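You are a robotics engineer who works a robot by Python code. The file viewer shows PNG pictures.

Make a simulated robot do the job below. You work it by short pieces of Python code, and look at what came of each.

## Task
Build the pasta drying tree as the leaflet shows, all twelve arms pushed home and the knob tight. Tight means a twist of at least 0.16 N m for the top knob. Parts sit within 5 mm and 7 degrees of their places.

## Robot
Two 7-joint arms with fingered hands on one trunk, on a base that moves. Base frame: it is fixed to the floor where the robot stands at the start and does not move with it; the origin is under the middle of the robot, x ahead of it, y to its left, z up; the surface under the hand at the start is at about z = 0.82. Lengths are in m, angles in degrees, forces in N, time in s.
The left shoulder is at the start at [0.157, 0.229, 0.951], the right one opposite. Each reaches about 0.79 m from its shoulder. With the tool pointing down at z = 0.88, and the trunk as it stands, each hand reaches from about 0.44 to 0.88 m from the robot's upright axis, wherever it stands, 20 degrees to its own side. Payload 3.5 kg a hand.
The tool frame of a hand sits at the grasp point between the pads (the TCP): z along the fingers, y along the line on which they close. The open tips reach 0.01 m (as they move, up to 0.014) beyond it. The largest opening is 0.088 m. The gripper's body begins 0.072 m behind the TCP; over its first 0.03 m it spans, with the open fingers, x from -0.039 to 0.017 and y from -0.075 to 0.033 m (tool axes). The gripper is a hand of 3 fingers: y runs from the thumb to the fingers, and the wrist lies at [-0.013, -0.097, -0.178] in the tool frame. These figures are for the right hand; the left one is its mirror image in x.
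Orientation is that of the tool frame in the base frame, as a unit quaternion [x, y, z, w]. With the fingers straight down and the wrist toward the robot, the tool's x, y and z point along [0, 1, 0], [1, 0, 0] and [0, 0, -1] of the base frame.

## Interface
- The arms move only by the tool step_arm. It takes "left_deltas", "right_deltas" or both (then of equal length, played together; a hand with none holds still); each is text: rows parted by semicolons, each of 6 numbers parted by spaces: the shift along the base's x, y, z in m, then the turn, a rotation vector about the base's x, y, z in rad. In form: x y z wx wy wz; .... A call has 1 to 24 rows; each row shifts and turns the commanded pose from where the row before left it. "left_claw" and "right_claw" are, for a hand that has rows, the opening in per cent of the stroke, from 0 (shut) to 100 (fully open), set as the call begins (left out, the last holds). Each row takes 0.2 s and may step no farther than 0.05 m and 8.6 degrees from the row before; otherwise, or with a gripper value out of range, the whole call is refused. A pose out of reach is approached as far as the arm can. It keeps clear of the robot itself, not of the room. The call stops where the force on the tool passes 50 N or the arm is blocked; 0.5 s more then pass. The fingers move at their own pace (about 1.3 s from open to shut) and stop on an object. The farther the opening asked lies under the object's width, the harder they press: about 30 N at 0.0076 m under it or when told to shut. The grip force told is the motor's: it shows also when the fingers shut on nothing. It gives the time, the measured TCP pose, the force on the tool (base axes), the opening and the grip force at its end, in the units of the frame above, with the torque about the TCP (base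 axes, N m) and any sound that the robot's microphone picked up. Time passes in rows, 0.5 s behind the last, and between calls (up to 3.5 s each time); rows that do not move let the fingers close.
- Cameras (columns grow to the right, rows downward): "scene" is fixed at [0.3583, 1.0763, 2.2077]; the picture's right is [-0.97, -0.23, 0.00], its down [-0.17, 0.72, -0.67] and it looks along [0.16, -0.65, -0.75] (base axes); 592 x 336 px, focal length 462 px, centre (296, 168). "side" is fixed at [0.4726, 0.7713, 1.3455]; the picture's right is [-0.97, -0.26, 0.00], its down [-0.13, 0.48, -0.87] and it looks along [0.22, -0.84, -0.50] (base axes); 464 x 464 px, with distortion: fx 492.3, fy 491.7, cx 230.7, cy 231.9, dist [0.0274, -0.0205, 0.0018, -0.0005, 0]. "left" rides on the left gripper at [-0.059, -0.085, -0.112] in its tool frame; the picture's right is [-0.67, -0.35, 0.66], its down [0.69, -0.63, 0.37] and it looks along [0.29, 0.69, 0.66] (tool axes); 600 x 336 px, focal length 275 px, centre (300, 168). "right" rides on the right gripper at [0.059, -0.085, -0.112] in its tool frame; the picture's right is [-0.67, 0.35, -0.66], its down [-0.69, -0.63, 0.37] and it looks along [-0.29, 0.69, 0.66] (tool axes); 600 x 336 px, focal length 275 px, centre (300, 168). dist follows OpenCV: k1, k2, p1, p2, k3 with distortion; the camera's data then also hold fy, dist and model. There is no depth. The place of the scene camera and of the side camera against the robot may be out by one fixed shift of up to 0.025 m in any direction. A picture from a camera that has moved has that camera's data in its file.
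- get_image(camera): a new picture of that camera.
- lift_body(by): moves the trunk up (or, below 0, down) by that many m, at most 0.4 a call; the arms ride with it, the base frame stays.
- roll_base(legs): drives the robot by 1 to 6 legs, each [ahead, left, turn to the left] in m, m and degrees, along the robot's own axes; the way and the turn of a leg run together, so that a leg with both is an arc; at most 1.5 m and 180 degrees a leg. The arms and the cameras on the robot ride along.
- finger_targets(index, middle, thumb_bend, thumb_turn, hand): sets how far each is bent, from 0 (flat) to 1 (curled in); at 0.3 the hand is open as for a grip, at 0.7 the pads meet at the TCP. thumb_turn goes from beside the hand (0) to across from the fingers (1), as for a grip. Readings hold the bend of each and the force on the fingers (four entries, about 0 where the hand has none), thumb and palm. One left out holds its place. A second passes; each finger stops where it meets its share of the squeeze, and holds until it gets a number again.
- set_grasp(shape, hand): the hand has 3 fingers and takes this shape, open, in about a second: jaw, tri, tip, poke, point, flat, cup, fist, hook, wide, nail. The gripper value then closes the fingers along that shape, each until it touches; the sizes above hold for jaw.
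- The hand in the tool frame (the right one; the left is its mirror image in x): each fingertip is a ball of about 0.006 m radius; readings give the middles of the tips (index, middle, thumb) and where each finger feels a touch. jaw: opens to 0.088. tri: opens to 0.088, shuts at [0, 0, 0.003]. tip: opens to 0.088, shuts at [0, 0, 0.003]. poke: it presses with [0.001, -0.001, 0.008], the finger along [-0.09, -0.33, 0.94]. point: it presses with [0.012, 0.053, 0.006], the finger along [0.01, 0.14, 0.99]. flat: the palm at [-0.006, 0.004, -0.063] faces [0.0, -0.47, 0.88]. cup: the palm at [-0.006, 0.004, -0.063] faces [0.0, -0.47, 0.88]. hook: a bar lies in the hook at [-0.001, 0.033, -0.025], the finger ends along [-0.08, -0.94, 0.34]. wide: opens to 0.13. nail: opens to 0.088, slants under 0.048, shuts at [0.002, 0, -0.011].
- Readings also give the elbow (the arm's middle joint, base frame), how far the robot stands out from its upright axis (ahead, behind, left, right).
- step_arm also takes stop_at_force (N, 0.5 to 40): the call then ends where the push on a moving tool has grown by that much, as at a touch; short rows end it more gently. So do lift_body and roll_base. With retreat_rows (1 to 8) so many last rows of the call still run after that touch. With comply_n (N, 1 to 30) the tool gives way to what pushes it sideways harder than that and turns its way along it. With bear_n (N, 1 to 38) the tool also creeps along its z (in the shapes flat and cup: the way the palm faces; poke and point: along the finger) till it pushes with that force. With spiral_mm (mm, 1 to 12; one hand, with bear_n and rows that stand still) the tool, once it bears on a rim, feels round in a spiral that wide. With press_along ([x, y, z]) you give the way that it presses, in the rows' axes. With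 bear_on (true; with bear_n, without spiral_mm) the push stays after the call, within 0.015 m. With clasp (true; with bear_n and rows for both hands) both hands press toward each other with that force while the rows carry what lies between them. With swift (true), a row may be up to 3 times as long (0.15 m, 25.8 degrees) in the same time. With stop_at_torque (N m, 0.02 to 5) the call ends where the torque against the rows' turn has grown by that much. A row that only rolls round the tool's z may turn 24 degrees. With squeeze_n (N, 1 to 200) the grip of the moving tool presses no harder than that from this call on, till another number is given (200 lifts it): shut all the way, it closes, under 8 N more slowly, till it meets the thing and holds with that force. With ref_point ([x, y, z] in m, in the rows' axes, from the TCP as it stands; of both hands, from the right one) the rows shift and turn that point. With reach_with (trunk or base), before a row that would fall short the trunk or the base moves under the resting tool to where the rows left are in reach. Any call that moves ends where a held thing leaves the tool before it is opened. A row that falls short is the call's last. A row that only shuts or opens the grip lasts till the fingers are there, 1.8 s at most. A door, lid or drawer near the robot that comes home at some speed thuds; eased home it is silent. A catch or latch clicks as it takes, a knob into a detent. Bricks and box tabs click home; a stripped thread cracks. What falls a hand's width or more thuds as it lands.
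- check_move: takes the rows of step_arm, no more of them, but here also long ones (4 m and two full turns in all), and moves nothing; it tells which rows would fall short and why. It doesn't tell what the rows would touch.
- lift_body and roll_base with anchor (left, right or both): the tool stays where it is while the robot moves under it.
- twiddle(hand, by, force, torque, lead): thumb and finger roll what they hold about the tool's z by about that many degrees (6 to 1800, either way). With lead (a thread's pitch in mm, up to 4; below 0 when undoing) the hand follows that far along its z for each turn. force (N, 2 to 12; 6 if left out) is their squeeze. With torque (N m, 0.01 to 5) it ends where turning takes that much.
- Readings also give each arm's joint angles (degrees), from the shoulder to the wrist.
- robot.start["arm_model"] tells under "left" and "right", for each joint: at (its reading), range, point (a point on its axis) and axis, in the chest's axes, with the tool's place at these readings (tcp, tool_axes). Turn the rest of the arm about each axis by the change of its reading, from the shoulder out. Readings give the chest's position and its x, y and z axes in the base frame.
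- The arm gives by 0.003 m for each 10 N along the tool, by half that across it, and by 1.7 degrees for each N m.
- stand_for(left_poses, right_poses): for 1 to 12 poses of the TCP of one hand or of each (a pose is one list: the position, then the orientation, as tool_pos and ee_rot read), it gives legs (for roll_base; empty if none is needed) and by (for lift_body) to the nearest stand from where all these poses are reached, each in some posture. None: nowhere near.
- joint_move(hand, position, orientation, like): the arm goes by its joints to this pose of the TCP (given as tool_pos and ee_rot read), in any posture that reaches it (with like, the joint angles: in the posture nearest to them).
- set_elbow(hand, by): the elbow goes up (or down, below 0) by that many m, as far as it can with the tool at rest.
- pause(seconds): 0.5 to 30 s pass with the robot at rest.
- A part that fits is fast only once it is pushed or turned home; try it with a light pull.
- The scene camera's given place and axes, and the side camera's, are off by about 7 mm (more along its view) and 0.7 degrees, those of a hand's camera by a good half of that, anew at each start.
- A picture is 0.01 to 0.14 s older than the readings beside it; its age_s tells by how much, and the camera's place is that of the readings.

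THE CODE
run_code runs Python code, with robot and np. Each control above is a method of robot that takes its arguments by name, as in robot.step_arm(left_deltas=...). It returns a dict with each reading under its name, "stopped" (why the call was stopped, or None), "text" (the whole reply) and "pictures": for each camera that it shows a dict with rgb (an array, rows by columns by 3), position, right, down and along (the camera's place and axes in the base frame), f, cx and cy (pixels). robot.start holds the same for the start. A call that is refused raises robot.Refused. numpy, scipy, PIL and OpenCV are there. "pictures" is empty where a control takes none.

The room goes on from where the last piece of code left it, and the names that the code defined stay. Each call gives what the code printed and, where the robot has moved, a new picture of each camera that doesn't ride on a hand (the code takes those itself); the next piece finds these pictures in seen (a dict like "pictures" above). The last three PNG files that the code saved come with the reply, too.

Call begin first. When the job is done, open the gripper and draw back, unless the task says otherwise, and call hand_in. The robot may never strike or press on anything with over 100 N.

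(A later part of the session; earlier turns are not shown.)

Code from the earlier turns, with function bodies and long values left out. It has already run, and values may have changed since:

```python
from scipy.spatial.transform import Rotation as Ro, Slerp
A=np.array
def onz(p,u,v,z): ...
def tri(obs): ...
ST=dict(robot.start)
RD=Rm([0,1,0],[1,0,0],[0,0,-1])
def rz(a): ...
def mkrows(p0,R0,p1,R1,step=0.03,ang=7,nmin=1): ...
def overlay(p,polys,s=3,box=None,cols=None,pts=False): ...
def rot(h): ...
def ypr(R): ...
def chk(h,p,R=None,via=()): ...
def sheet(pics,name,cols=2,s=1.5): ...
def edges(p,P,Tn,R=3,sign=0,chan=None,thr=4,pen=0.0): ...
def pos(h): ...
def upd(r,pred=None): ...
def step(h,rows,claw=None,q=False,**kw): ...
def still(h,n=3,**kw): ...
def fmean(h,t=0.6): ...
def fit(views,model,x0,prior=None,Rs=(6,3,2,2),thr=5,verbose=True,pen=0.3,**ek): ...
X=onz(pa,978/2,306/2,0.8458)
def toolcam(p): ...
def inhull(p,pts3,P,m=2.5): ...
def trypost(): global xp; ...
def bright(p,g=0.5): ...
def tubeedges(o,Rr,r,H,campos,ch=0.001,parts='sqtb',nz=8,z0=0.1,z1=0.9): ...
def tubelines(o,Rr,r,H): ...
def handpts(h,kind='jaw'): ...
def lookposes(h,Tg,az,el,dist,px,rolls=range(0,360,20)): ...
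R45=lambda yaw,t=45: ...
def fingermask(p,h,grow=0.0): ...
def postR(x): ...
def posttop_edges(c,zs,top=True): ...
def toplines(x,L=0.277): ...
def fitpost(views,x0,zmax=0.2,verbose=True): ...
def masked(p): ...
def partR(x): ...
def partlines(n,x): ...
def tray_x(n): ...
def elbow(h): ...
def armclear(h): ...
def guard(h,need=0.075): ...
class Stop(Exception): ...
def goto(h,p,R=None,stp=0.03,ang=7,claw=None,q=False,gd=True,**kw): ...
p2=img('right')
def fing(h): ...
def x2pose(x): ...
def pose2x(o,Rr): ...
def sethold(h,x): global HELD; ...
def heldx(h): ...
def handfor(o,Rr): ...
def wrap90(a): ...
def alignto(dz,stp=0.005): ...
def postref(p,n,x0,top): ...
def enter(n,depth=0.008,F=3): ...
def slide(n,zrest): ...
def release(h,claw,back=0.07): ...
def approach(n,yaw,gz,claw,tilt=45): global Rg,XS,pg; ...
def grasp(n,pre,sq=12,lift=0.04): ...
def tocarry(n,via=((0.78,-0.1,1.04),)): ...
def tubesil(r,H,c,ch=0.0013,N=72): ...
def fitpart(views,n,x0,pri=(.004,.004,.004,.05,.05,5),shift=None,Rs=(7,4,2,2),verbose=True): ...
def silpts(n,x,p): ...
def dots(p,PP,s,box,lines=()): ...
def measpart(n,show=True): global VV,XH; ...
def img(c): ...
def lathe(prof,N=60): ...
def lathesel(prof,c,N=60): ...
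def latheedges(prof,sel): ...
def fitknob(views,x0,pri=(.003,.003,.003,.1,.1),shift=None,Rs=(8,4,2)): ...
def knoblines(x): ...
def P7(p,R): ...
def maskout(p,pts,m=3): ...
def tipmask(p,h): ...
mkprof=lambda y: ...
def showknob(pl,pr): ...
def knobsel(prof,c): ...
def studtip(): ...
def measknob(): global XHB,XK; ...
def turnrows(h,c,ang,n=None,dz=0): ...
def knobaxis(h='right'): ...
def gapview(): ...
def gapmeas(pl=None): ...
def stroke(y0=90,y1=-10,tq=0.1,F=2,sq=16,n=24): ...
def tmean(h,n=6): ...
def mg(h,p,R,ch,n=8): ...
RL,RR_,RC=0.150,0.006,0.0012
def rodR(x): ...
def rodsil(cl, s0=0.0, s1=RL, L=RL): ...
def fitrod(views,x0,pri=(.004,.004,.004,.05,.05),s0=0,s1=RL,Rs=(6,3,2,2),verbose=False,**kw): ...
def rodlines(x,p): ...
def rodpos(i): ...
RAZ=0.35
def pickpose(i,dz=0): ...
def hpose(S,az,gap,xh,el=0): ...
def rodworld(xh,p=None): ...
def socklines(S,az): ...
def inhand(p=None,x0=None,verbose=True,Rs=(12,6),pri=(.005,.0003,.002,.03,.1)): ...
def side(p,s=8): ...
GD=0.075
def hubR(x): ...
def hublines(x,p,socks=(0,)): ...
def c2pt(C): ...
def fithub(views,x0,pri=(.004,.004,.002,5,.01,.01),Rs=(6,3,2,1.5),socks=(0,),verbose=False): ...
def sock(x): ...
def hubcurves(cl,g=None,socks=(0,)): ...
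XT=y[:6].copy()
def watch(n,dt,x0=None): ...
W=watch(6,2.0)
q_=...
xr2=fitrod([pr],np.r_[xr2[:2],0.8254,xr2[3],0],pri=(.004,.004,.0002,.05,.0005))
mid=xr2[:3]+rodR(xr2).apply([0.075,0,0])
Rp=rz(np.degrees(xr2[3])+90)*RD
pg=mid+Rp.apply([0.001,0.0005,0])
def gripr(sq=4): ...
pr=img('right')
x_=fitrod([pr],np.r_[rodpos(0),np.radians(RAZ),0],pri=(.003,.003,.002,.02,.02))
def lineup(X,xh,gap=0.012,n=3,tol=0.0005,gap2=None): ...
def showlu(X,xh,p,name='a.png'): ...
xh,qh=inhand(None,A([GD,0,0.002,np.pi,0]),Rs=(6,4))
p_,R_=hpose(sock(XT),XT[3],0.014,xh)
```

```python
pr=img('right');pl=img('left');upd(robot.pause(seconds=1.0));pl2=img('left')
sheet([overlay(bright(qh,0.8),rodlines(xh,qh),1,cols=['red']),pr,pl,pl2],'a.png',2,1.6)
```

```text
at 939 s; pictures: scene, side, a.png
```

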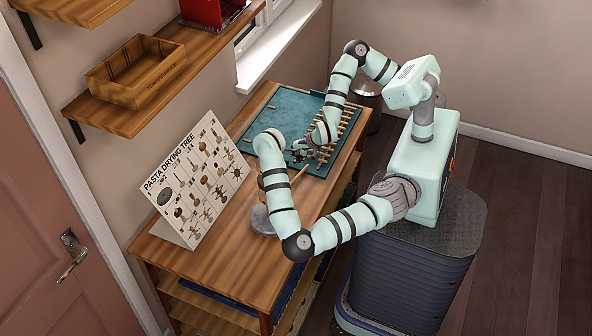

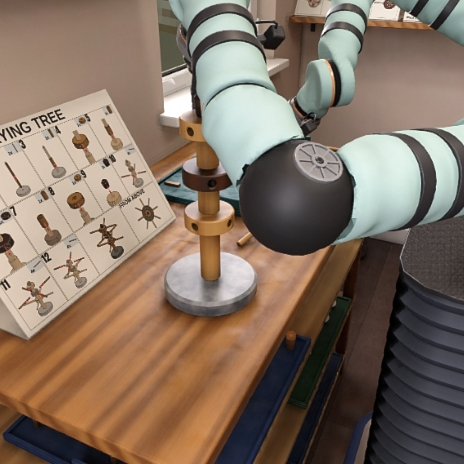

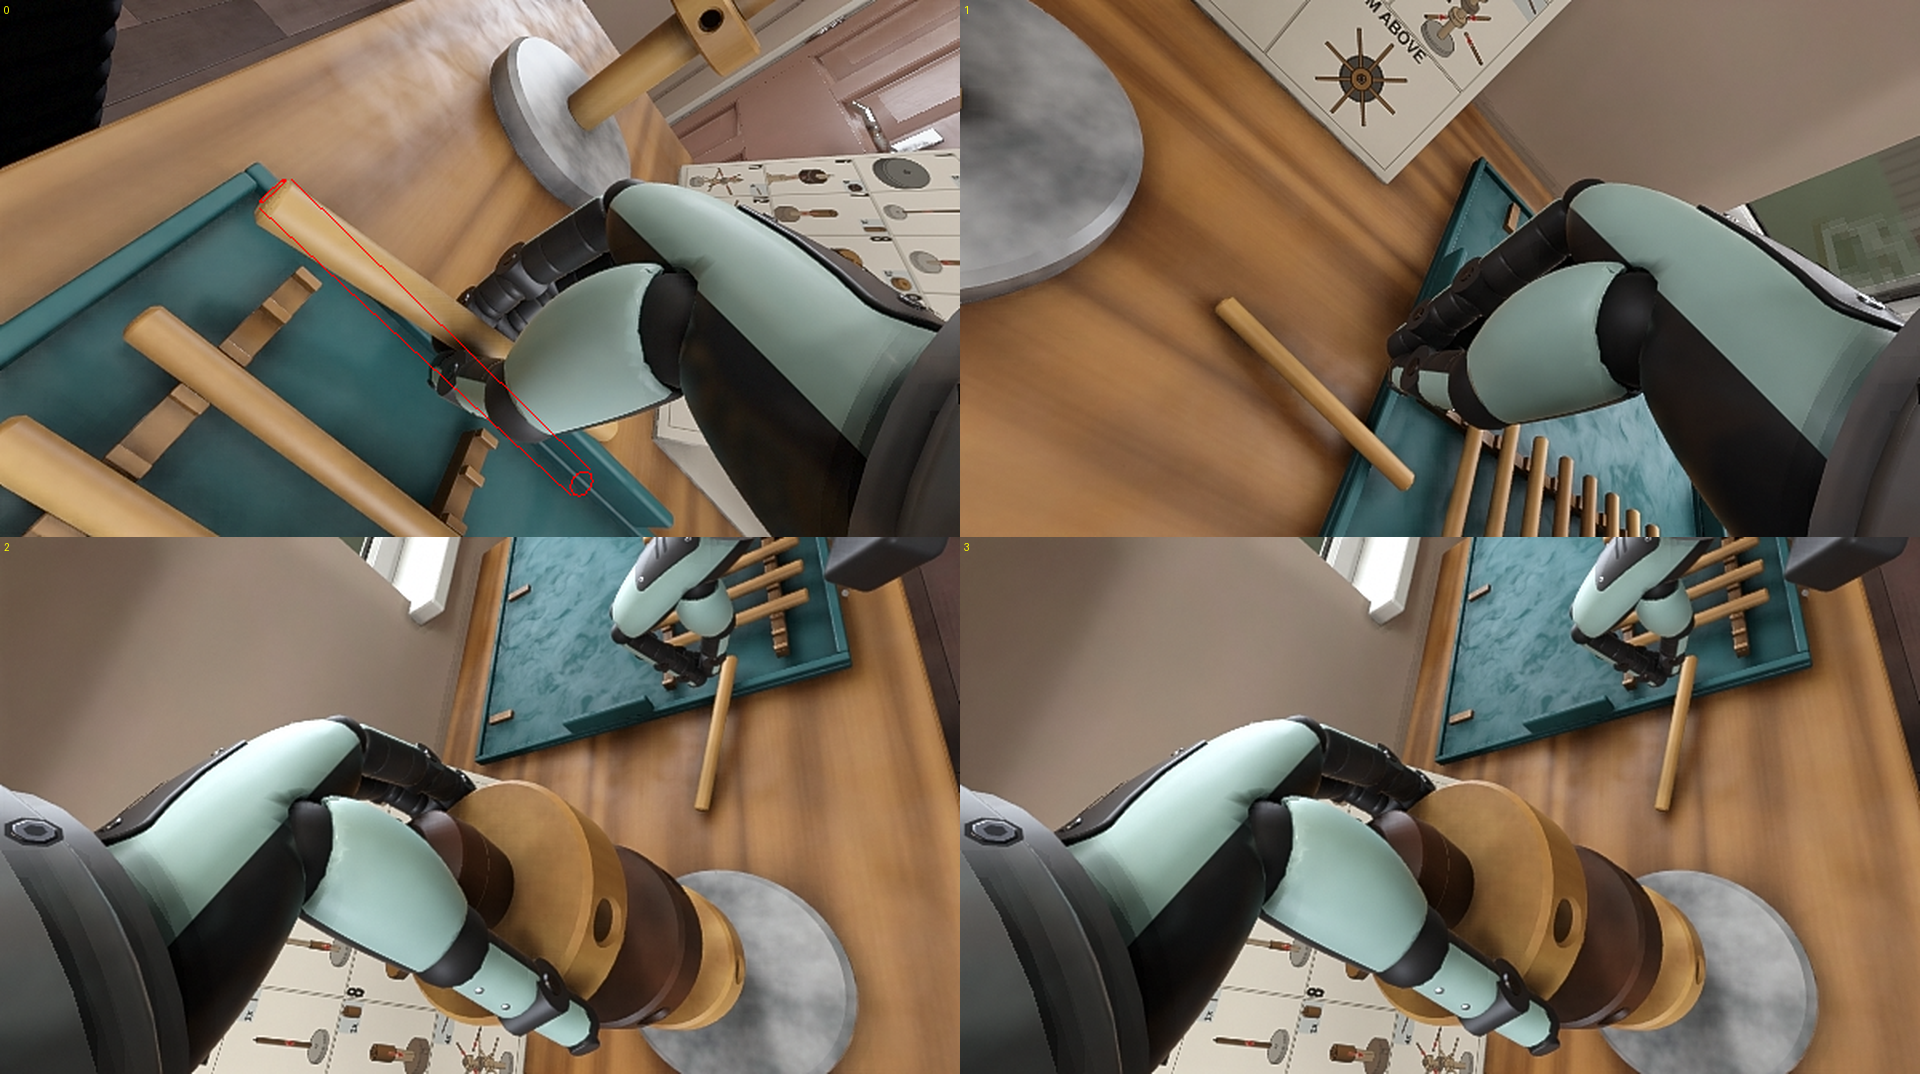

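```python
e1,r1=tri([(pr,(1225-960)/1.6,305/1.6),(pl,703/1.6,(805-537)/1.6)]);e2,r2=tri([(pr,(1405-960)/1.6,481/1.6),(pl,731/1.6,(660-537)/1.6)])
print(e1,r1,e2,r2,np.linalg.norm(e2-e1));d=(e2-e1)/np.linalg.norm(e2-e1)
xr=fitrod([pr,pl],np.r_[e1,np.arctan2(d[1],d[0]),np.arcsin(d[2])],pri=(.004,.004,.002,.05,.05));print(xr[:3],np.degrees(xr[3:]))
ZN=0.005;xn=A([0.074,-0.0005,ZN,np.pi,0])
def over(xr,dz=0):
    p_,R_=hpose(xr[:3],np.degrees(xr[3]),0,xn,el=np.degrees(xr[4]));return p_-R_.apply([0,0,dz]),R_
p_,R_=over(xr,0.035);print(p_,ypr(R_),chk('right',p_,R_))
goto('right',p_+[0,0,0.03],R_,claw=26,q=True);goto('right',p_,R_,stp=0.015,stop_at_force=3)
pr=img('right');xr2=fitrod([pr],xr,pri=(.003,.003,.002,.03,.03));print(xr2[:3],np.degrees(xr2[3:]))
overlay(bright(pr,0.7),rodlines(xr2,pr),4,box=(100,70,420,336),cols=['red']).save('a.png')
```

```text
[0.6644 0.0762 0.8402] [array([-0.1,  0.1]), array([-0.1, -0. ])] [ 0.6305 -0.0557  0.8585] [array([ 0.1, -0. ]), array([0., 0.])] 0.1374295940438203
[0.6667 0.0774 0.8359] [-102.2989    2.934 ]
[0.6519 0.007  0.8796] [-12.3   0.   -2.9] every row is in reach
right t=944 pos [0.652  0.0066 0.8801] ypr [-12.6  -0.1  -3. ] F [-0.5  0.9  0. ] T [ 0.03 -0.03 -0.03] open 0.0219 grip 0.1 q [119, 21, -114, 105, 89, -79, 150] | stops so far: 1
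   elbow [ 0.543 -0.192  1.255] clear 0.205
[0.6734 0.0765 0.8213] [-105.4717    9.6818]
at 944 s; pictures: scene, side, a.png
```

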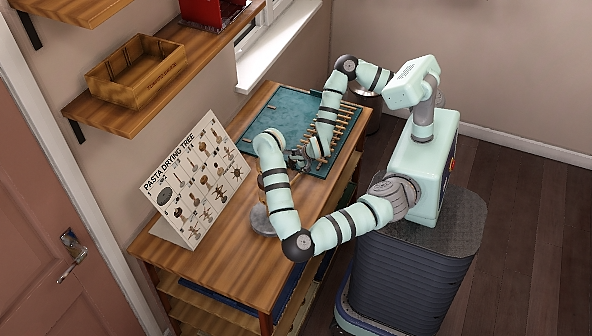

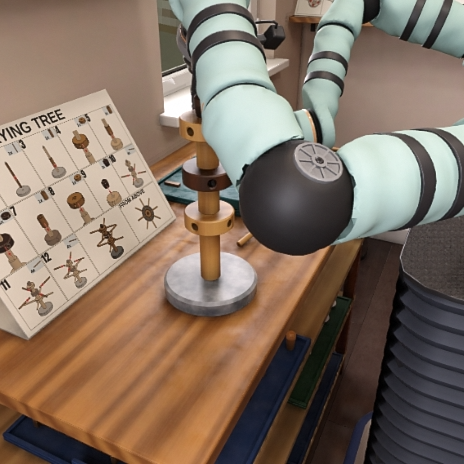

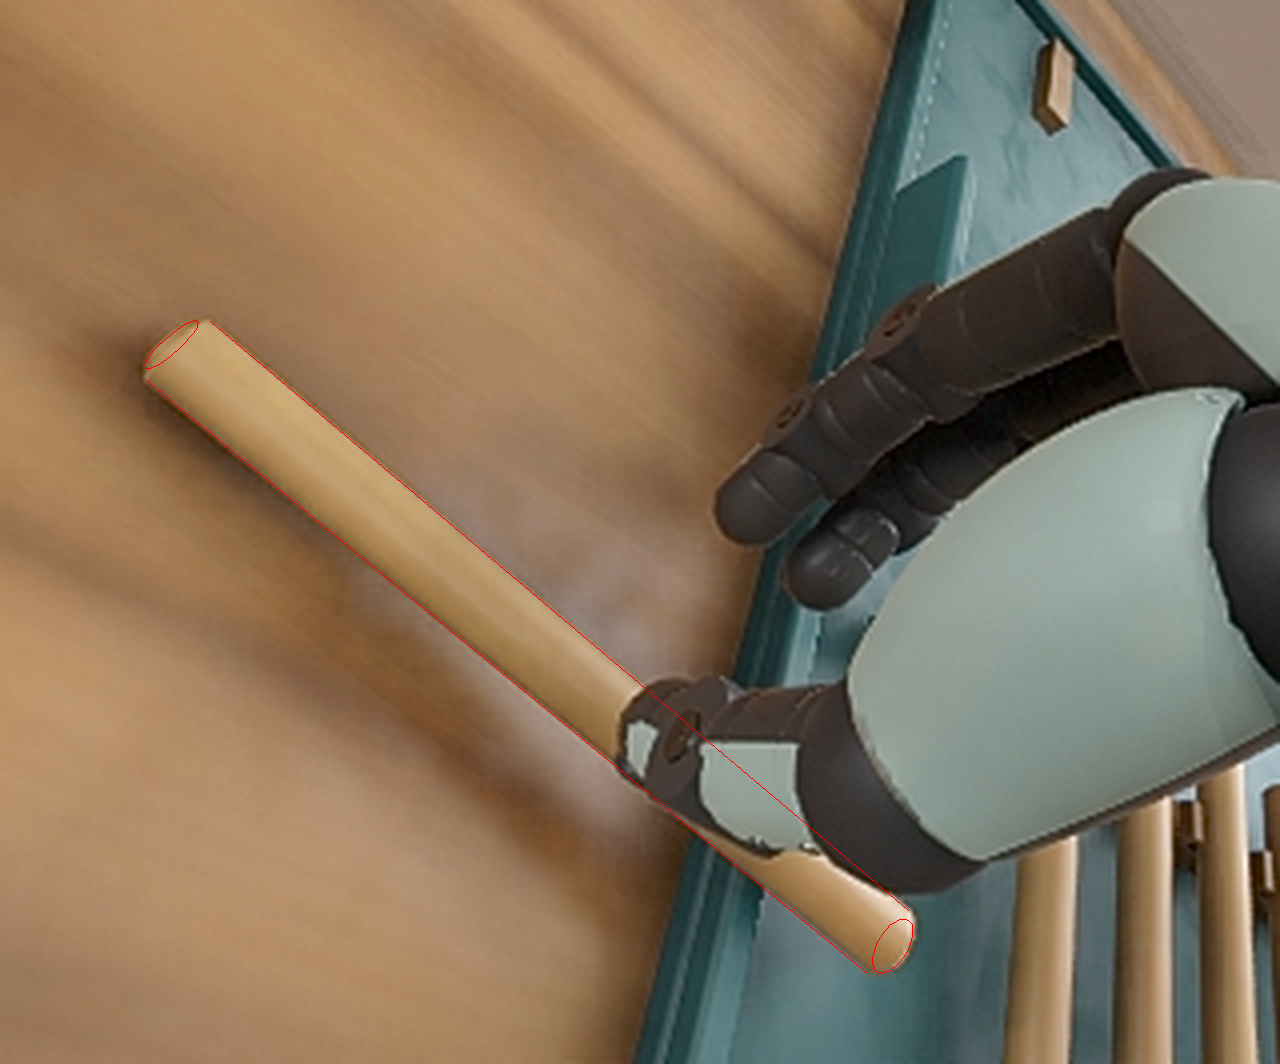

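```python
pl3=img('left');pr3=img('right')
xr2=fitrod([pr3],[0.670,0.075,0.8255,np.radians(-104.5),np.radians(9)],pri=(.004,.004,.00005,.03,.03));print(xr2[:3],np.degrees(xr2[3:]))
xr3=fitrod([pr],xr2,pri=(.004,.004,.00005,.03,.03));print(xr3[:3],np.degrees(xr3[3:]))
sheet([overlay(bright(p,0.7),rodlines(xr2,p),5,box=(400,50,500,190),cols=['red']) for p in(pl,pl2,pl3)],'a.png',3,1)
overlay(bright(pr3,0.7),rodlines(xr2,pr3),4,box=(100,70,420,336),cols=['red']).save('b.png')
```

```text
[0.6712 0.0768 0.8255] [-104.3445    7.5307]
[0.6713 0.0768 0.8255] [-104.3461    7.5475]
at 944 s; pictures: a.png, b.png
```

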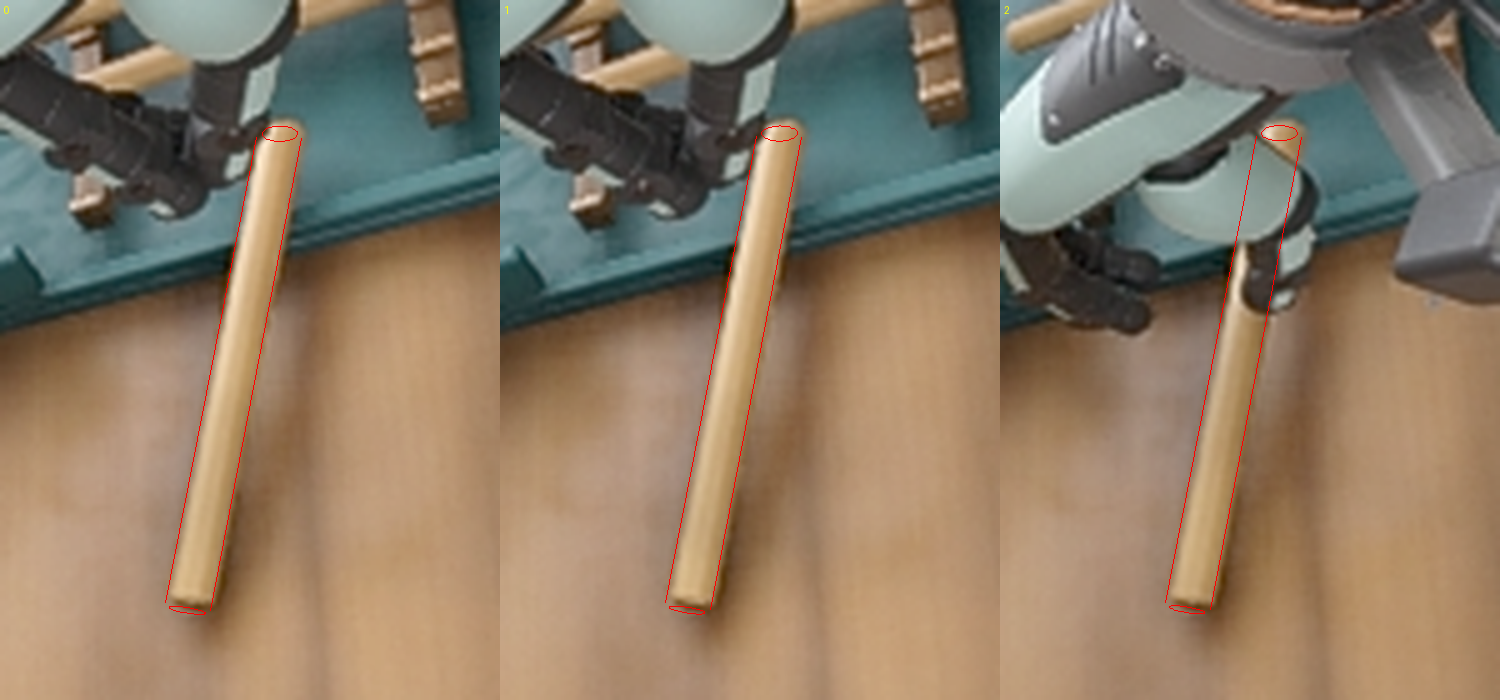

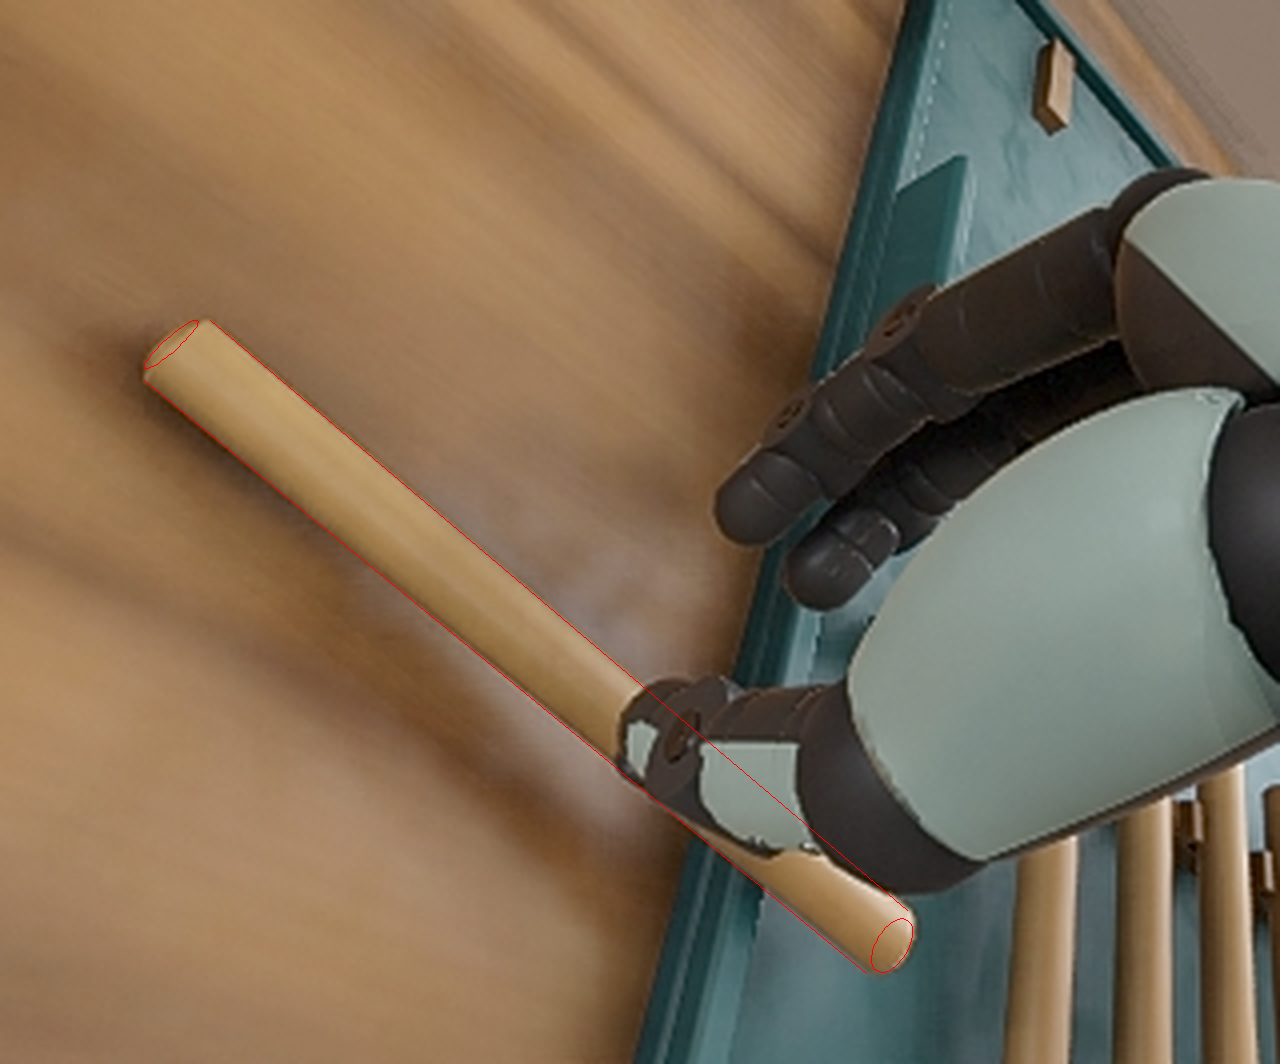

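```python
def intool(xw,p):
    P0,R0_=p['tool']['right'];d=R0_.inv().apply(rodR(xw).apply([1,0,0]));return np.r_[R0_.inv().apply(xw[:3]-P0),np.arctan2(d[1],d[0])%(2*np.pi),np.arcsin(d[2])]
def gpt(xh): d=rodR(xh).apply([1,0,0]);return xh[:3]-d*xh[0]/d[0]
def rodq(x,q):
    P,T=rodsil(rodR(x).inv().apply(q['position']-x[:3]));k=(P[:,0]<x[0]-0.018)|(P[:,0]>RL-0.002)
    _,_,ok,d=edges(q,x[:3]+rodR(x).apply(P[k]),rodR(x).apply(T[k]),R=3,thr=2);return float(np.mean(ok&(np.abs(d)<0.8)))
def held(sq=4):
    ff=ST['right_finger forces'];return ff[4]>0.55*sq and ff[0]>0.12*sq and ff[1]>0.12*sq and 0.004<ST['right_opening']<0.011
def grab(xw,sq=4,lift=0.006):
    for k in range(3):
        p=img('right');x_=fitrod([p],xw,pri=(.003,.003,.002,.001,.001));xt=intool(x_,p);g=gpt(xt)
        err=A([xt[0]-xn[0],g[1]-xn[1],g[2]-ZN]);print('  before closing: off (x,y,z) mm',(err*1000).round(1))
        if abs(err[2])<0.0004 and abs(err[1])<0.0012 and abs(err[0])<0.002: break
        if np.abs(err).max()>0.005: raise Stop('rod not where expected')
        step('right',[np.r_[rot('right').apply(err),0,0,0]],q=True,stop_at_force=3)
    gripr(sq);fing('right')
    if not held(sq): still('right',2,claw=26,q=True);raise Stop('bad grip')
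    step('right',[[0,0,lift/3,0,0,0]]*3,stop_at_force=5,q=True)
    xh,q=inhand(None,xt,Rs=(6,4));ql=rodq(xh,q);print('  quality %.2f'%ql,held(sq))
    if not(held(sq) and ql>0.6 and 0.0035<gpt(xh)[2]<0.0065):
        step('right',[[0,0,-lift/3,0,0,0]]*3,stop_at_force=3,q=True);still('right',2,claw=26,q=True);raise Stop('bad hold')
    return xh,q
p_,R_=over(xr2,0.02);goto('right',p_,R_,stp=0.01,stop_at_force=3,q=True)
p_,R_=over(xr2,0.0);goto('right',p_,R_,stp=0.004,stop_at_force=2.5)
xh,qh=grab(xr2,lift=0.008)
W=watch(3,2.0)
for t_,p,ff,gf in W:
    print('%.1f'%t_,[ff[k] for k in(0,1,4)],gf,end=' ');xh,q_=inhand(p,xh,Rs=(6,4))
overlay(bright(q_,0.7),rodlines(xh,q_),4,box=(100,70,420,336),cols=['red']).save('a.png')
```

```text
right t=947 pos [0.6529 0.0063 0.8398] ypr [-14.6  -0.1  -7.5] F [ 0.2 -0.6 -0.3] T [-0.01 -0.    0.02] open 0.0219 grip 0.1 q [115, 15, -117, 98, 92, -81, 150] | stops so far: 1
   elbow [ 0.545 -0.166  1.222] clear 0.167
  before closing: off (x,y,z) mm [0.3 1.5 2. ]
  before closing: off (x,y,z) mm [-0.2 -0.8 -0.7]
  before closing: off (x,y,z) mm [0.4 1.2 0.7]
  tips [[0.0054, 0.0085, 0.0036], [-0.0093, 0.0096, 0.0026], [0.0003, -0.012, 0.0031]] F [4.2, 0.8, 4.9, 0.0] touch [[0.0063, 0.0045, 0.004], [-0.0086, 0.0041, 0.0028], [0.0003, -0.0068, 0.0029]]
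in hand: tip [73.2 -3.9  2.9] grip yz [-0.9  3.2] az,el -2.38 0.2
  quality 0.65 True
Traceback (most recent call last):
  File "code135", line 25, in <module>
    xh,qh=grab(xr2,lift=0.008)
          ~~~~^^^^^^^^^^^^^^^^
  File "code135", line 21, in grab
    step('right',[[0,0,-lift/3,0,0,0]]*3,stop_at_force=3,q=True);still('right',2,claw=26,q=True);raise Stop('bad hold')
                                                                                                 ^^^^^^^^^^^^^^^^^^^^^^
Stop: bad hold
at 954 s; pictures: scene, side
```

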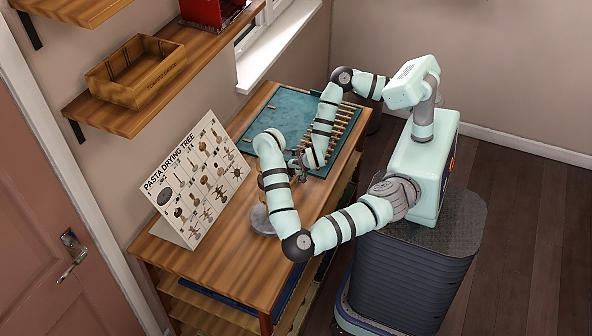

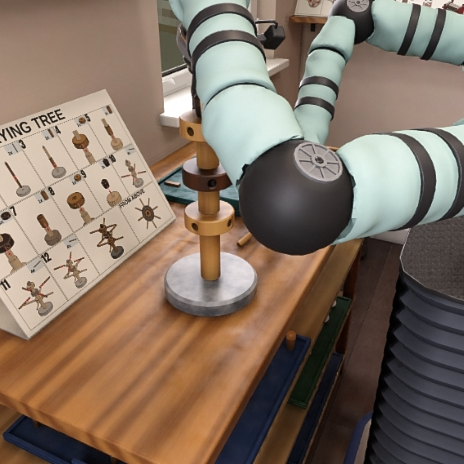

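```python
ZN=0.0043;xn=A([0.074,-0.0005,ZN,np.pi,0])
def grab(xw,sq=4,lift=0.006,pri=(.003,.003,.002,.001,.001)):
    for k in range(4):
        p=img('right');x_=fitrod([p],xw,pri=pri);xt=intool(x_,p);g=gpt(xt)
        err=A([xt[0]-xn[0],g[1]-xn[1],g[2]-ZN]);print('  before closing: off (x,y,z) mm',(err*1000).round(1))
        if abs(err[2])<0.0007 and abs(err[1])<0.0013 and abs(err[0])<0.002: break
        if np.abs(err).max()>0.006 or k==3: raise Stop('rod not where expected')
        step('right',[np.r_[rot('right').apply(err*0.65),0,0,0]],q=True,stop_at_force=3)
    gripr(sq);fing('right')
    if not held(sq): still('right',2,claw=26,q=True);raise Stop('bad grip')
    step('right',[[0,0,lift/3,0,0,0]]*3,stop_at_force=5,q=True)
    xh,q=inhand(None,xt,Rs=(6,4));ql=rodq(xh,q);print('  quality %.2f'%ql,held(sq))
    if not(held(sq) and ql>0.5 and 0.0026<gpt(xh)[2]<0.0062):
        step('right',[[0,0,-lift/3,0,0,0]]*3,stop_at_force=3,q=True);still('right',2,claw=26,q=True);raise Stop('bad hold')
    return xh,q
pr=img('right');xr2=fitrod([pr],xr2,pri=(.004,.004,.00005,.03,.01));print(xr2[:3],np.degrees(xr2[3:]))
overlay(bright(pr,0.7),rodlines(xr2,pr),4,box=(100,70,420,336),cols=['red']).save('b.png')
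p_,R_=over(xr2,0.0);print(p_-pos('right'),ypr(R_))
assert np.linalg.norm(p_-pos('right'))<0.006
goto('right',p_,R_,stp=0.004,ang=2,stop_at_force=2.5)
xh,qh=grab(xr2,lift=0.008)
W=watch(3,2.0)
for t_,p,ff,gf in W:
    print('%.1f'%t_,[ff[k] for k in(0,1,4)],gf,end=' ');xh,q_=inhand(p,xh,Rs=(6,4))
overlay(bright(q_,0.7),rodlines(xh,q_),4,box=(100,70,420,336),cols=['red']).save('a.png')
```

```text
[0.6695 0.0779 0.8255] [-101.3291    5.4688]
[ 0.0011 -0.0002 -0.0017] [-11.3   0.   -5.5]
right t=955 pos [0.656  0.0054 0.8367] ypr [-11.3   0.   -5.4] F [-0.2 -0.4 -0.3] T [-0.01  0.05  0.01] open 0.0217 grip 0.1 q [114, 17, -117, 99, 86, -78, 149] | stops so far: 1
   elbow [ 0.55  -0.179  1.218] clear 0.164
  before closing: off (x,y,z) mm [ 0.5  0.2 -0.3]
  tips [[0.0043, 0.0062, 0.0028], [-0.0095, 0.0039, 0.0028], [0.0003, -0.0037, 0.0016]] F [1.1, 0.1, 2.9, 0.0] touch [[0.005, 0.007, -0.0094], None, [0.0009, -0.0012, -0.0039]]
Traceback (most recent call last):
  File "code136", line 21, in <module>
    xh,qh=grab(xr2,lift=0.008)
          ~~~~^^^^^^^^^^^^^^^^
  File "code136", line 10, in grab
    if not held(sq): still('right',2,claw=26,q=True);raise Stop('bad grip')
                                                     ^^^^^^^^^^^^^^^^^^^^^^
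Stop: bad grip
at 959 s; pictures: scene, side, b.png
```

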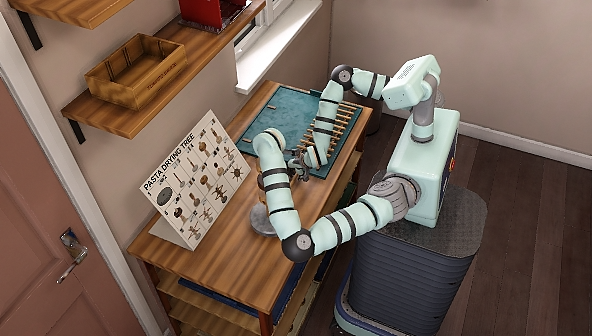

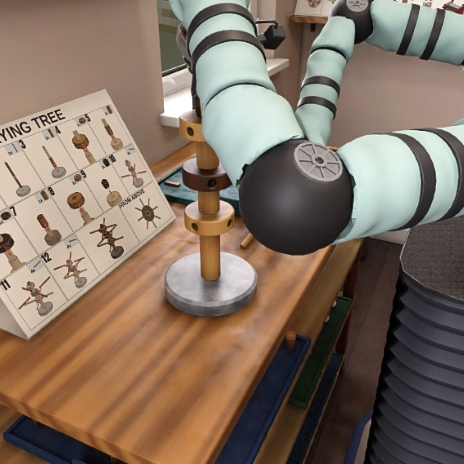

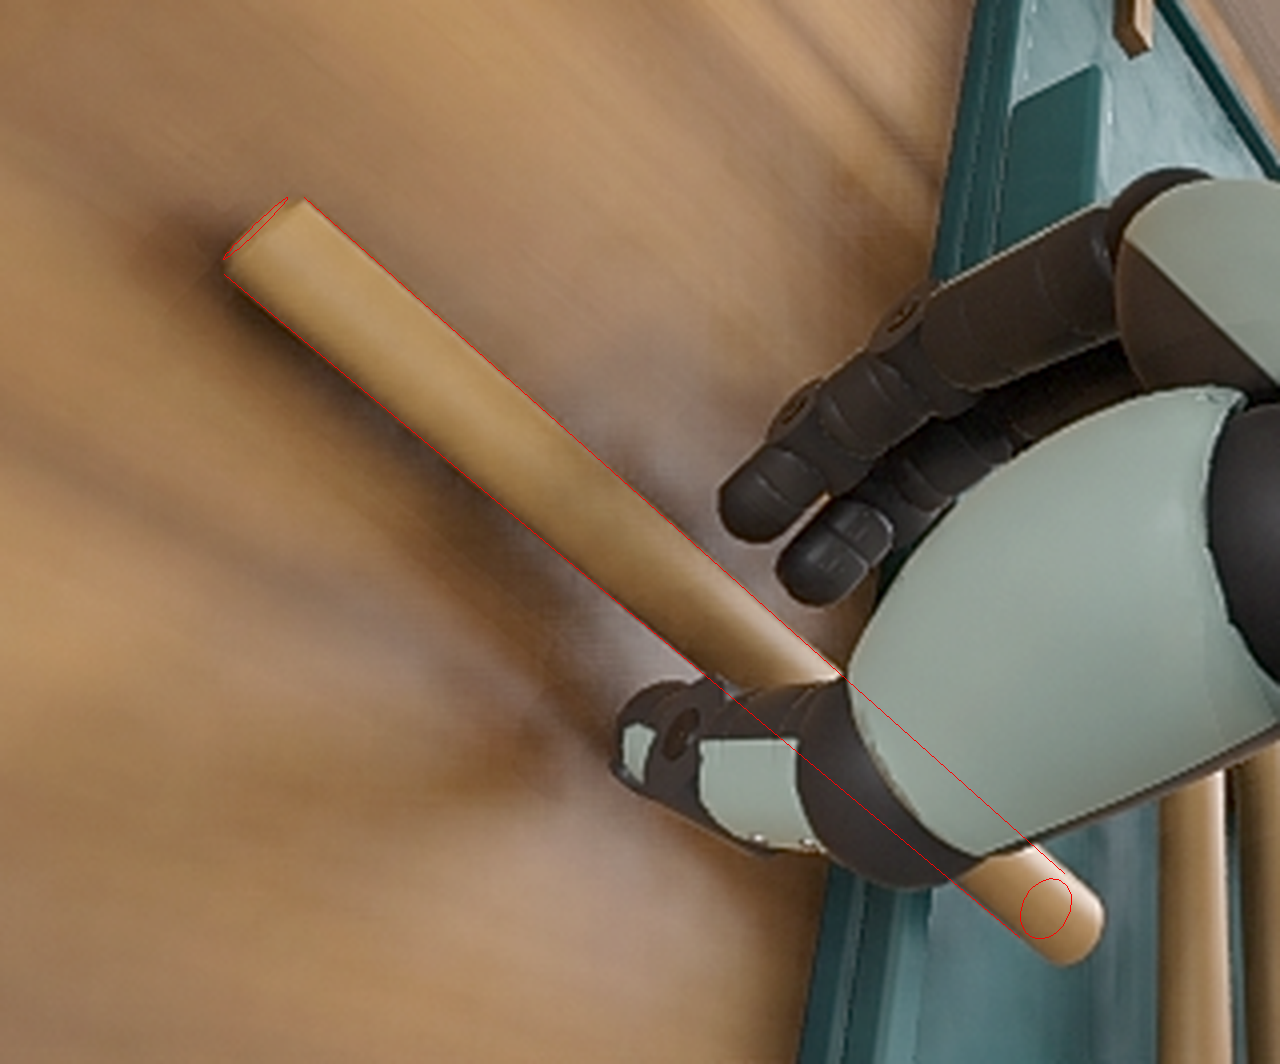

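```python
def fitrod(views,x0,pri=(.004,.004,.004,.05,.05),Rs=((12,6),(4,2,2)),hide=None,thr=3):
    x=A(x0,float)
    for RR in Rs:
        loc={}
        for p in views:
            P,T=rodsil(rodR(x).inv().apply(p['position']-x[:3]));e=(P[:,0]<0.002)|(P[:,0]>RL-0.002)
            k=~e if hide is None else ~e&((P[:,0]<hide[0])|(P[:,0]>hide[1]))
            loc[id(p)]=np.r_[P[k],P[e],P[e],P[e]],np.r_[T[k],T[e],T[e],T[e]]
        def m(x,p):
            P,T=loc[id(p)];R_=rodR(x);return x[:3]+R_.apply(P),R_.apply(T)
        x=fit(views,m,x,prior=pri,Rs=RR,verbose=False,thr=thr)
    return x
def endres(x,p):
    P,T=rodsil(rodR(x).inv().apply(p['position']-x[:3]));out=[]
    for k in(P[:,0]<0.002,P[:,0]>RL-0.002):
        _,_,ok,d=edges(p,x[:3]+rodR(x).apply(P[k]),rodR(x).apply(T[k]),R=5,thr=2.5);out.append(round(float(np.median(np.abs(d[ok]))),2) if ok.sum()>3 else 9)
    return out
def nomask(p): q=dict(p);q.pop('mask',None);return q
pr=img('right')
for p in(pr,nomask(pr)):
    x_=fitrod([p],[0.6695,0.078,0.8255,np.radians(-102),np.radians(7.5)],pri=(.004,.004,.00005,.03,.01),hide=(0.06,0.135));print(x_[:3],np.degrees(x_[3:]),endres(x_,p),gpt(intool(x_,p))*1000)
xr2=x_
overlay(bright(pr,0.7),rodlines(xr2,pr),4,box=(100,70,420,336),cols=['red']).save('b.png')
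```

```text
[0.6609 0.0825 0.8255] [-89.7194   4.7305] [0.08, 0.71] [0.     4.8492 4.6201]
[0.6621 0.082  0.8255] [-95.1959   9.3936] [0.03, 0.58] [ 0.     -1.5999 -1.6189]
at 959 s; pictures: b.png
```

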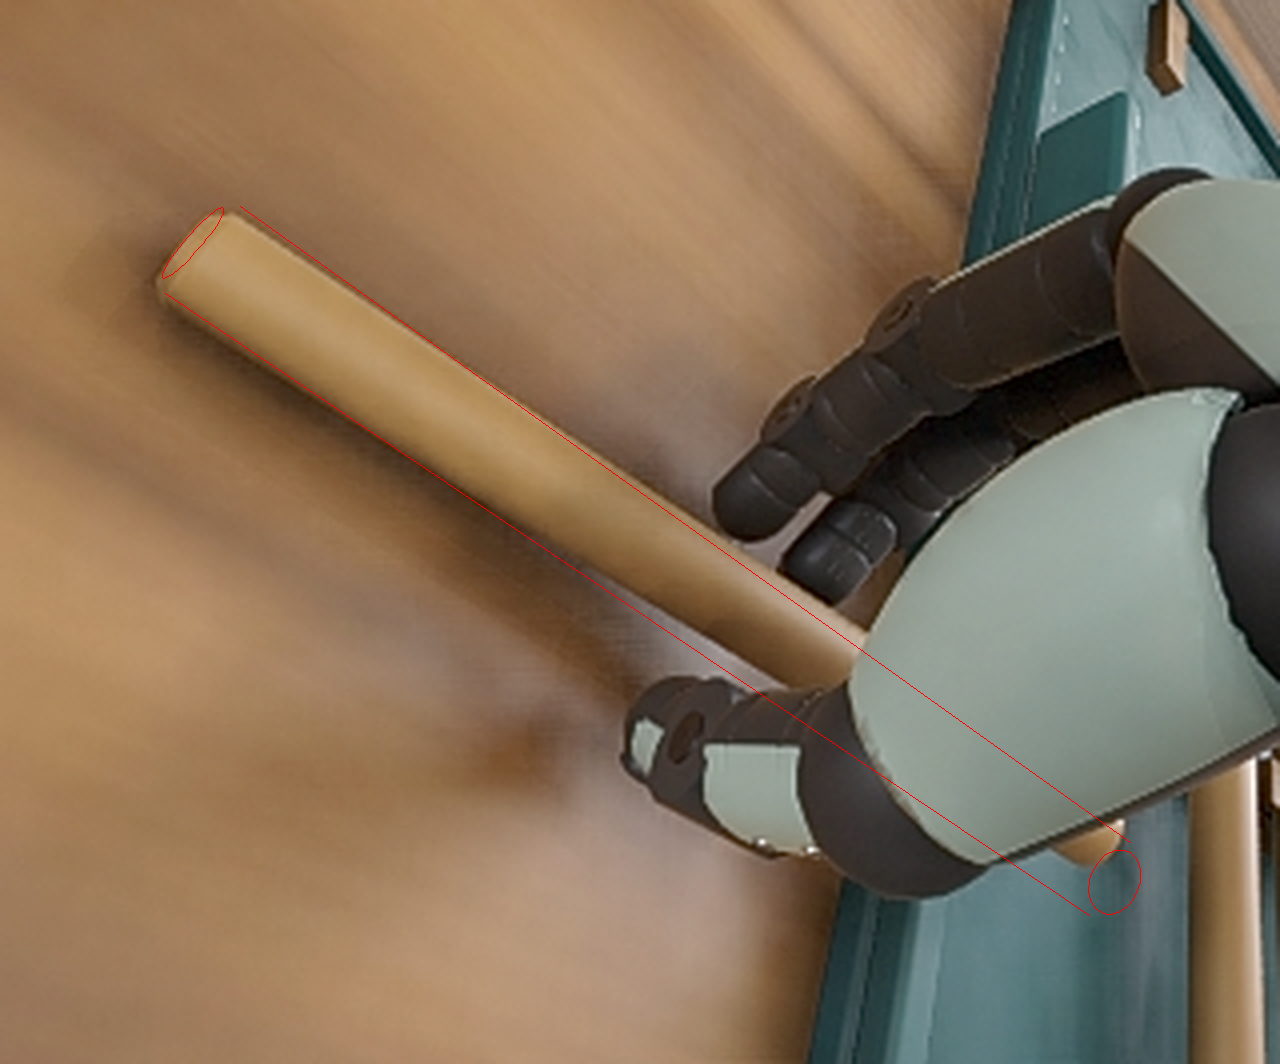

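```python
still('right',2,claw=36,q=True)
goto('right',pos('right')+[0,0,0.03],stp=0.006,stop_at_force=3,q=True);still('right',2,claw=26,q=True)
pr=img('right');e1=onz(pr,0,0,0.8255)
x_=fitrod([pr],[0.661,0.082,0.8255,np.radians(-92.5),np.radians(7.4)],pri=(.004,.004,.00005,.03,.0005),Rs=((14,8),(6,4),(3,2,2)));print(x_[:3],np.degrees(x_[3:]),endres(x_,pr))
xr2=x_
overlay(bright(pr,0.7),rodlines(xr2,pr),4,box=(100,70,420,336),cols=['red']).save('b.png')
```

```text
[0.6606 0.0823 0.8254] [-91.5861   7.392 ] [0.02, 4.14]
at 963 s; pictures: scene, side, b.png
```

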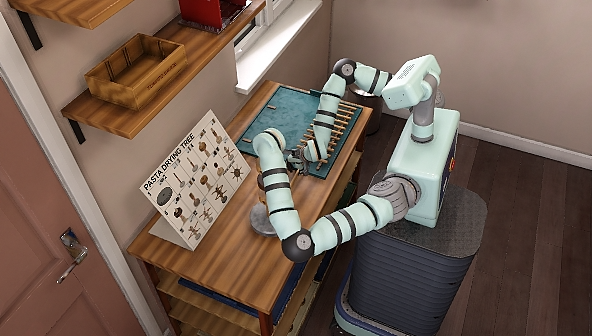

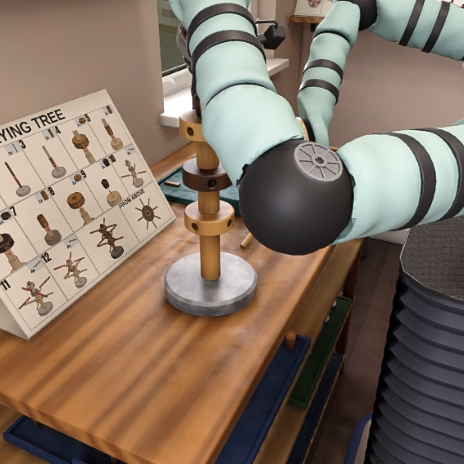

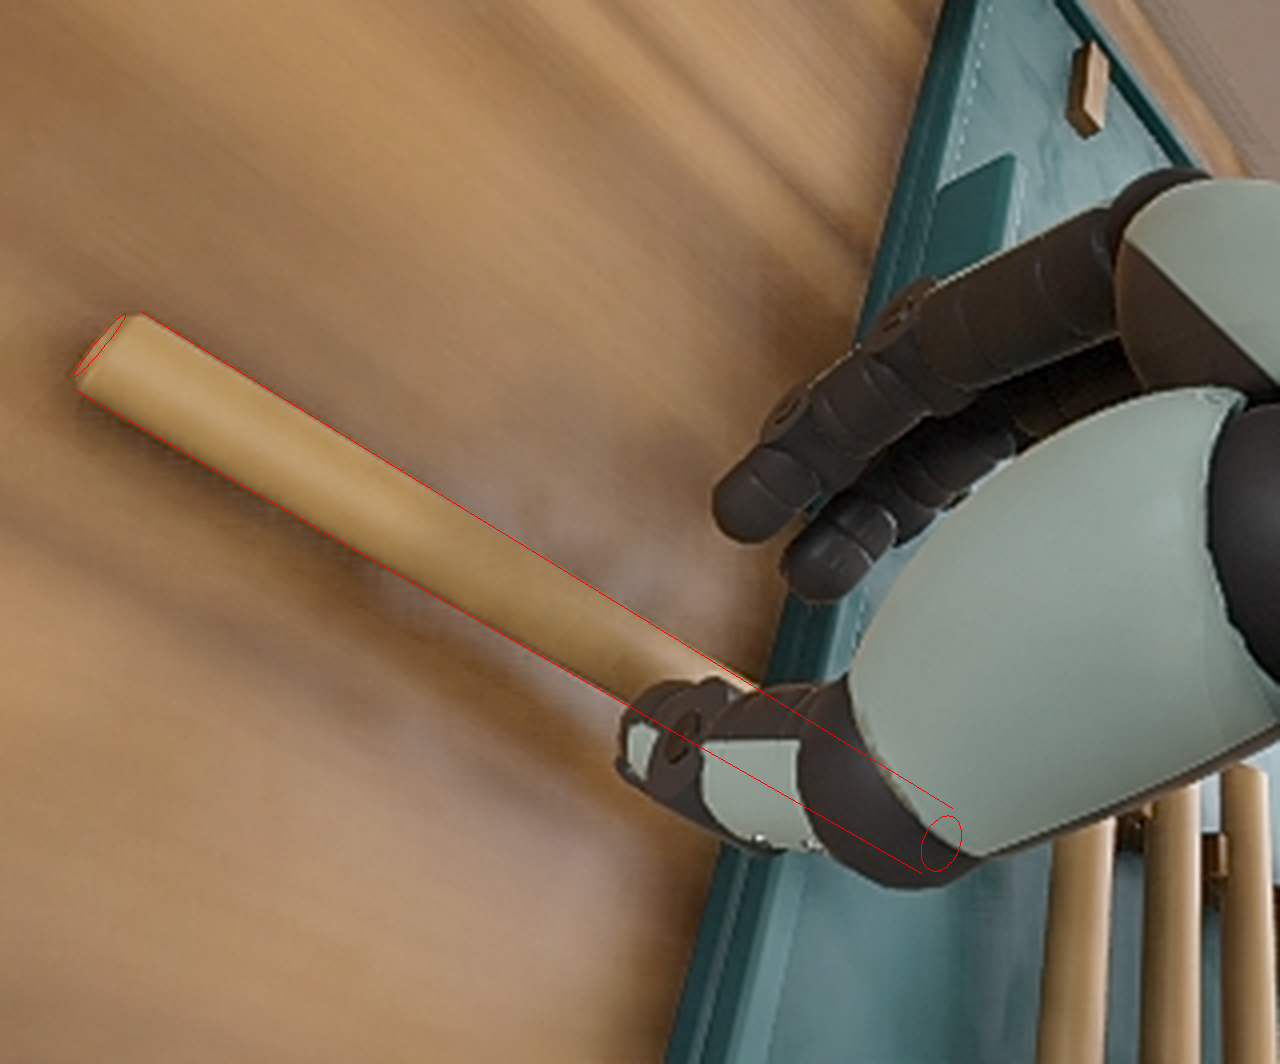

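```python
def inhand(p=None,x0=None,verbose=True,Rs=(8,5),pri=(.005,.0003,.002,.03,.05)):
    p=p or img('right');q=toolcam(p);q.pop('mask',None);tp=A(p['tips']['right'])
    yc=0.5*(tp[:2,1].mean()+tp[2,1])*0.5-0.0003
    x0=xn if x0 is None else A(x0)
    def un(y):
        d=rodR(y).apply([1,0,0]);return np.r_[A([0,y[1],y[2]])+d*(y[0]/d[0]),y[3:]]
    def solve(x,RR):
        P,T=rodsil(rodR(x).inv().apply(q['position']-x[:3]));e=(P[:,0]<0.002)|(P[:,0]>RL-0.002)
        k=~e&((P[:,0]<x[0]-0.018)|(P[:,0]>x[0]+0.058));P,T=np.r_[P[k],P[e],P[e]],np.r_[T[k],T[e],T[e]]
        y=fit([q],lambda y,p:(un(y)[:3]+rodR(y).apply(P),rodR(y).apply(T)),np.r_[x[0],yc,gpt(x)[2],x[3:]],prior=pri,Rs=RR,verbose=False,thr=2)
        return un(y),y
    x,y=solve(x0,Rs);x,y=solve(x,(3,2,2))
    if verbose: print('in hand: tip',(x[:3]*1000).round(1),'grip yz',(y[1:3]*1000).round(1),'az,el',np.degrees(x[3]-np.pi).round(2),np.degrees(x[4]).round(2),'ends',endres(x,q))
    return x,q
ZN=0.0048;xn=A([0.074,-0.0005,ZN,np.pi,0])
def grab(xw,sq=4,lift=0.006,pri=(.003,.003,.002,.003,.001)):
    for k in range(4):
        p=nomask(img('right'));x_=fitrod([p],xw,pri=pri,hide=(0.06,0.135),Rs=((8,5),(3,2,2)));xt=intool(x_,p);g=gpt(xt);er=endres(x_,p)
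        err=A([xt[0]-xn[0],g[1]-xn[1],g[2]-ZN]);print('  before closing: off (x,y,z) mm',(err*1000).round(1),'ends',er)
        if max(er)>0.8 or np.abs(err).max()>0.006: raise Stop('rod not where expected')
        if abs(err[2])<0.0007 and abs(err[1])<0.0013 and abs(err[0])<0.002: break
        if k==3: raise Stop('no convergence')
        step('right',[np.r_[rot('right').apply(err*0.65),0,0,0]],q=True,stop_at_force=3)
    gripr(sq);fing('right')
    if not held(sq): still('right',2,claw=26,q=True);raise Stop('bad grip')
    step('right',[[0,0,lift/3,0,0,0]]*3,stop_at_force=5,q=True)
    xh,q=inhand(None,xt)
    if not(held(sq) and max(endres(xh,q))<0.8 and 0.0028<gpt(xh)[2]<0.0062):
        step('right',[[0,0,-lift/3,0,0,0]]*3,stop_at_force=3,q=True);still('right',2,claw=26,q=True);raise Stop('bad hold')
    return xh,q
p_,R_=over(xr2,0.02);goto('right',p_,R_,stp=0.01,stop_at_force=3,q=True)
p_,R_=over(xr2,0.0);goto('right',p_,R_,stp=0.004,stop_at_force=2.5)
xh,qh=grab(xr2,lift=0.008)
W=watch(3,2.0)
for t_,p,ff,gf in W:
    print('%.1f'%t_,[ff[k] for k in(0,1,4)],gf,end=' ');xh,q_=inhand(p,xh)
overlay(bright(q_,0.7),rodlines(xh,q_),4,box=(100,70,420,336),cols=['red']).save('a.png')
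```

```text
right t=965 pos [0.6593 0.0094 0.8394] ypr [-1.4 -0.1 -7.6] F [-0.4  0.  -0.8] T [ 0.01 -0.02 -0.01] open 0.0230 grip 0.1 q [113, 19, -116, 100, 81, -76, 140] | stops so far: 1
   elbow [ 0.555 -0.191  1.218] clear 0.166
  before closing: off (x,y,z) mm [ 0.4 -0.5 -0.8] ends [0.08, 0.11]
  before closing: off (x,y,z) mm [ 0.2  0.7 -0.2] ends [0.06, 0.09]
  tips [[0.0043, 0.0107, 0.0028], [-0.0091, 0.0114, 0.0036], [-0.0002, -0.0109, 0.002]] F [2.5, 0.7, 3.3, 0.0] touch [[0.0047, 0.0061, 0.0043], [-0.0089, 0.0061, 0.0043], [-0.0004, -0.0059, 0.0029]]
in hand: tip [75.   9.4 21.9] grip yz [ 4.1 11.3] az,el 4.02 -8.08 ends [0.13, 0.07]
Traceback (most recent call last):
  File "code139", line 33, in <module>
    xh,qh=grab(xr2,lift=0.008)
          ~~~~^^^^^^^^^^^^^^^^
  File "code139", line 29, in grab
    step('right',[[0,0,-lift/3,0,0,0]]*3,stop_at_force=3,q=True);still('right',2,claw=26,q=True);raise Stop('bad hold')
                                                                                                 ^^^^^^^^^^^^^^^^^^^^^^
Stop: bad hold
at 971 s; pictures: scene, side
```

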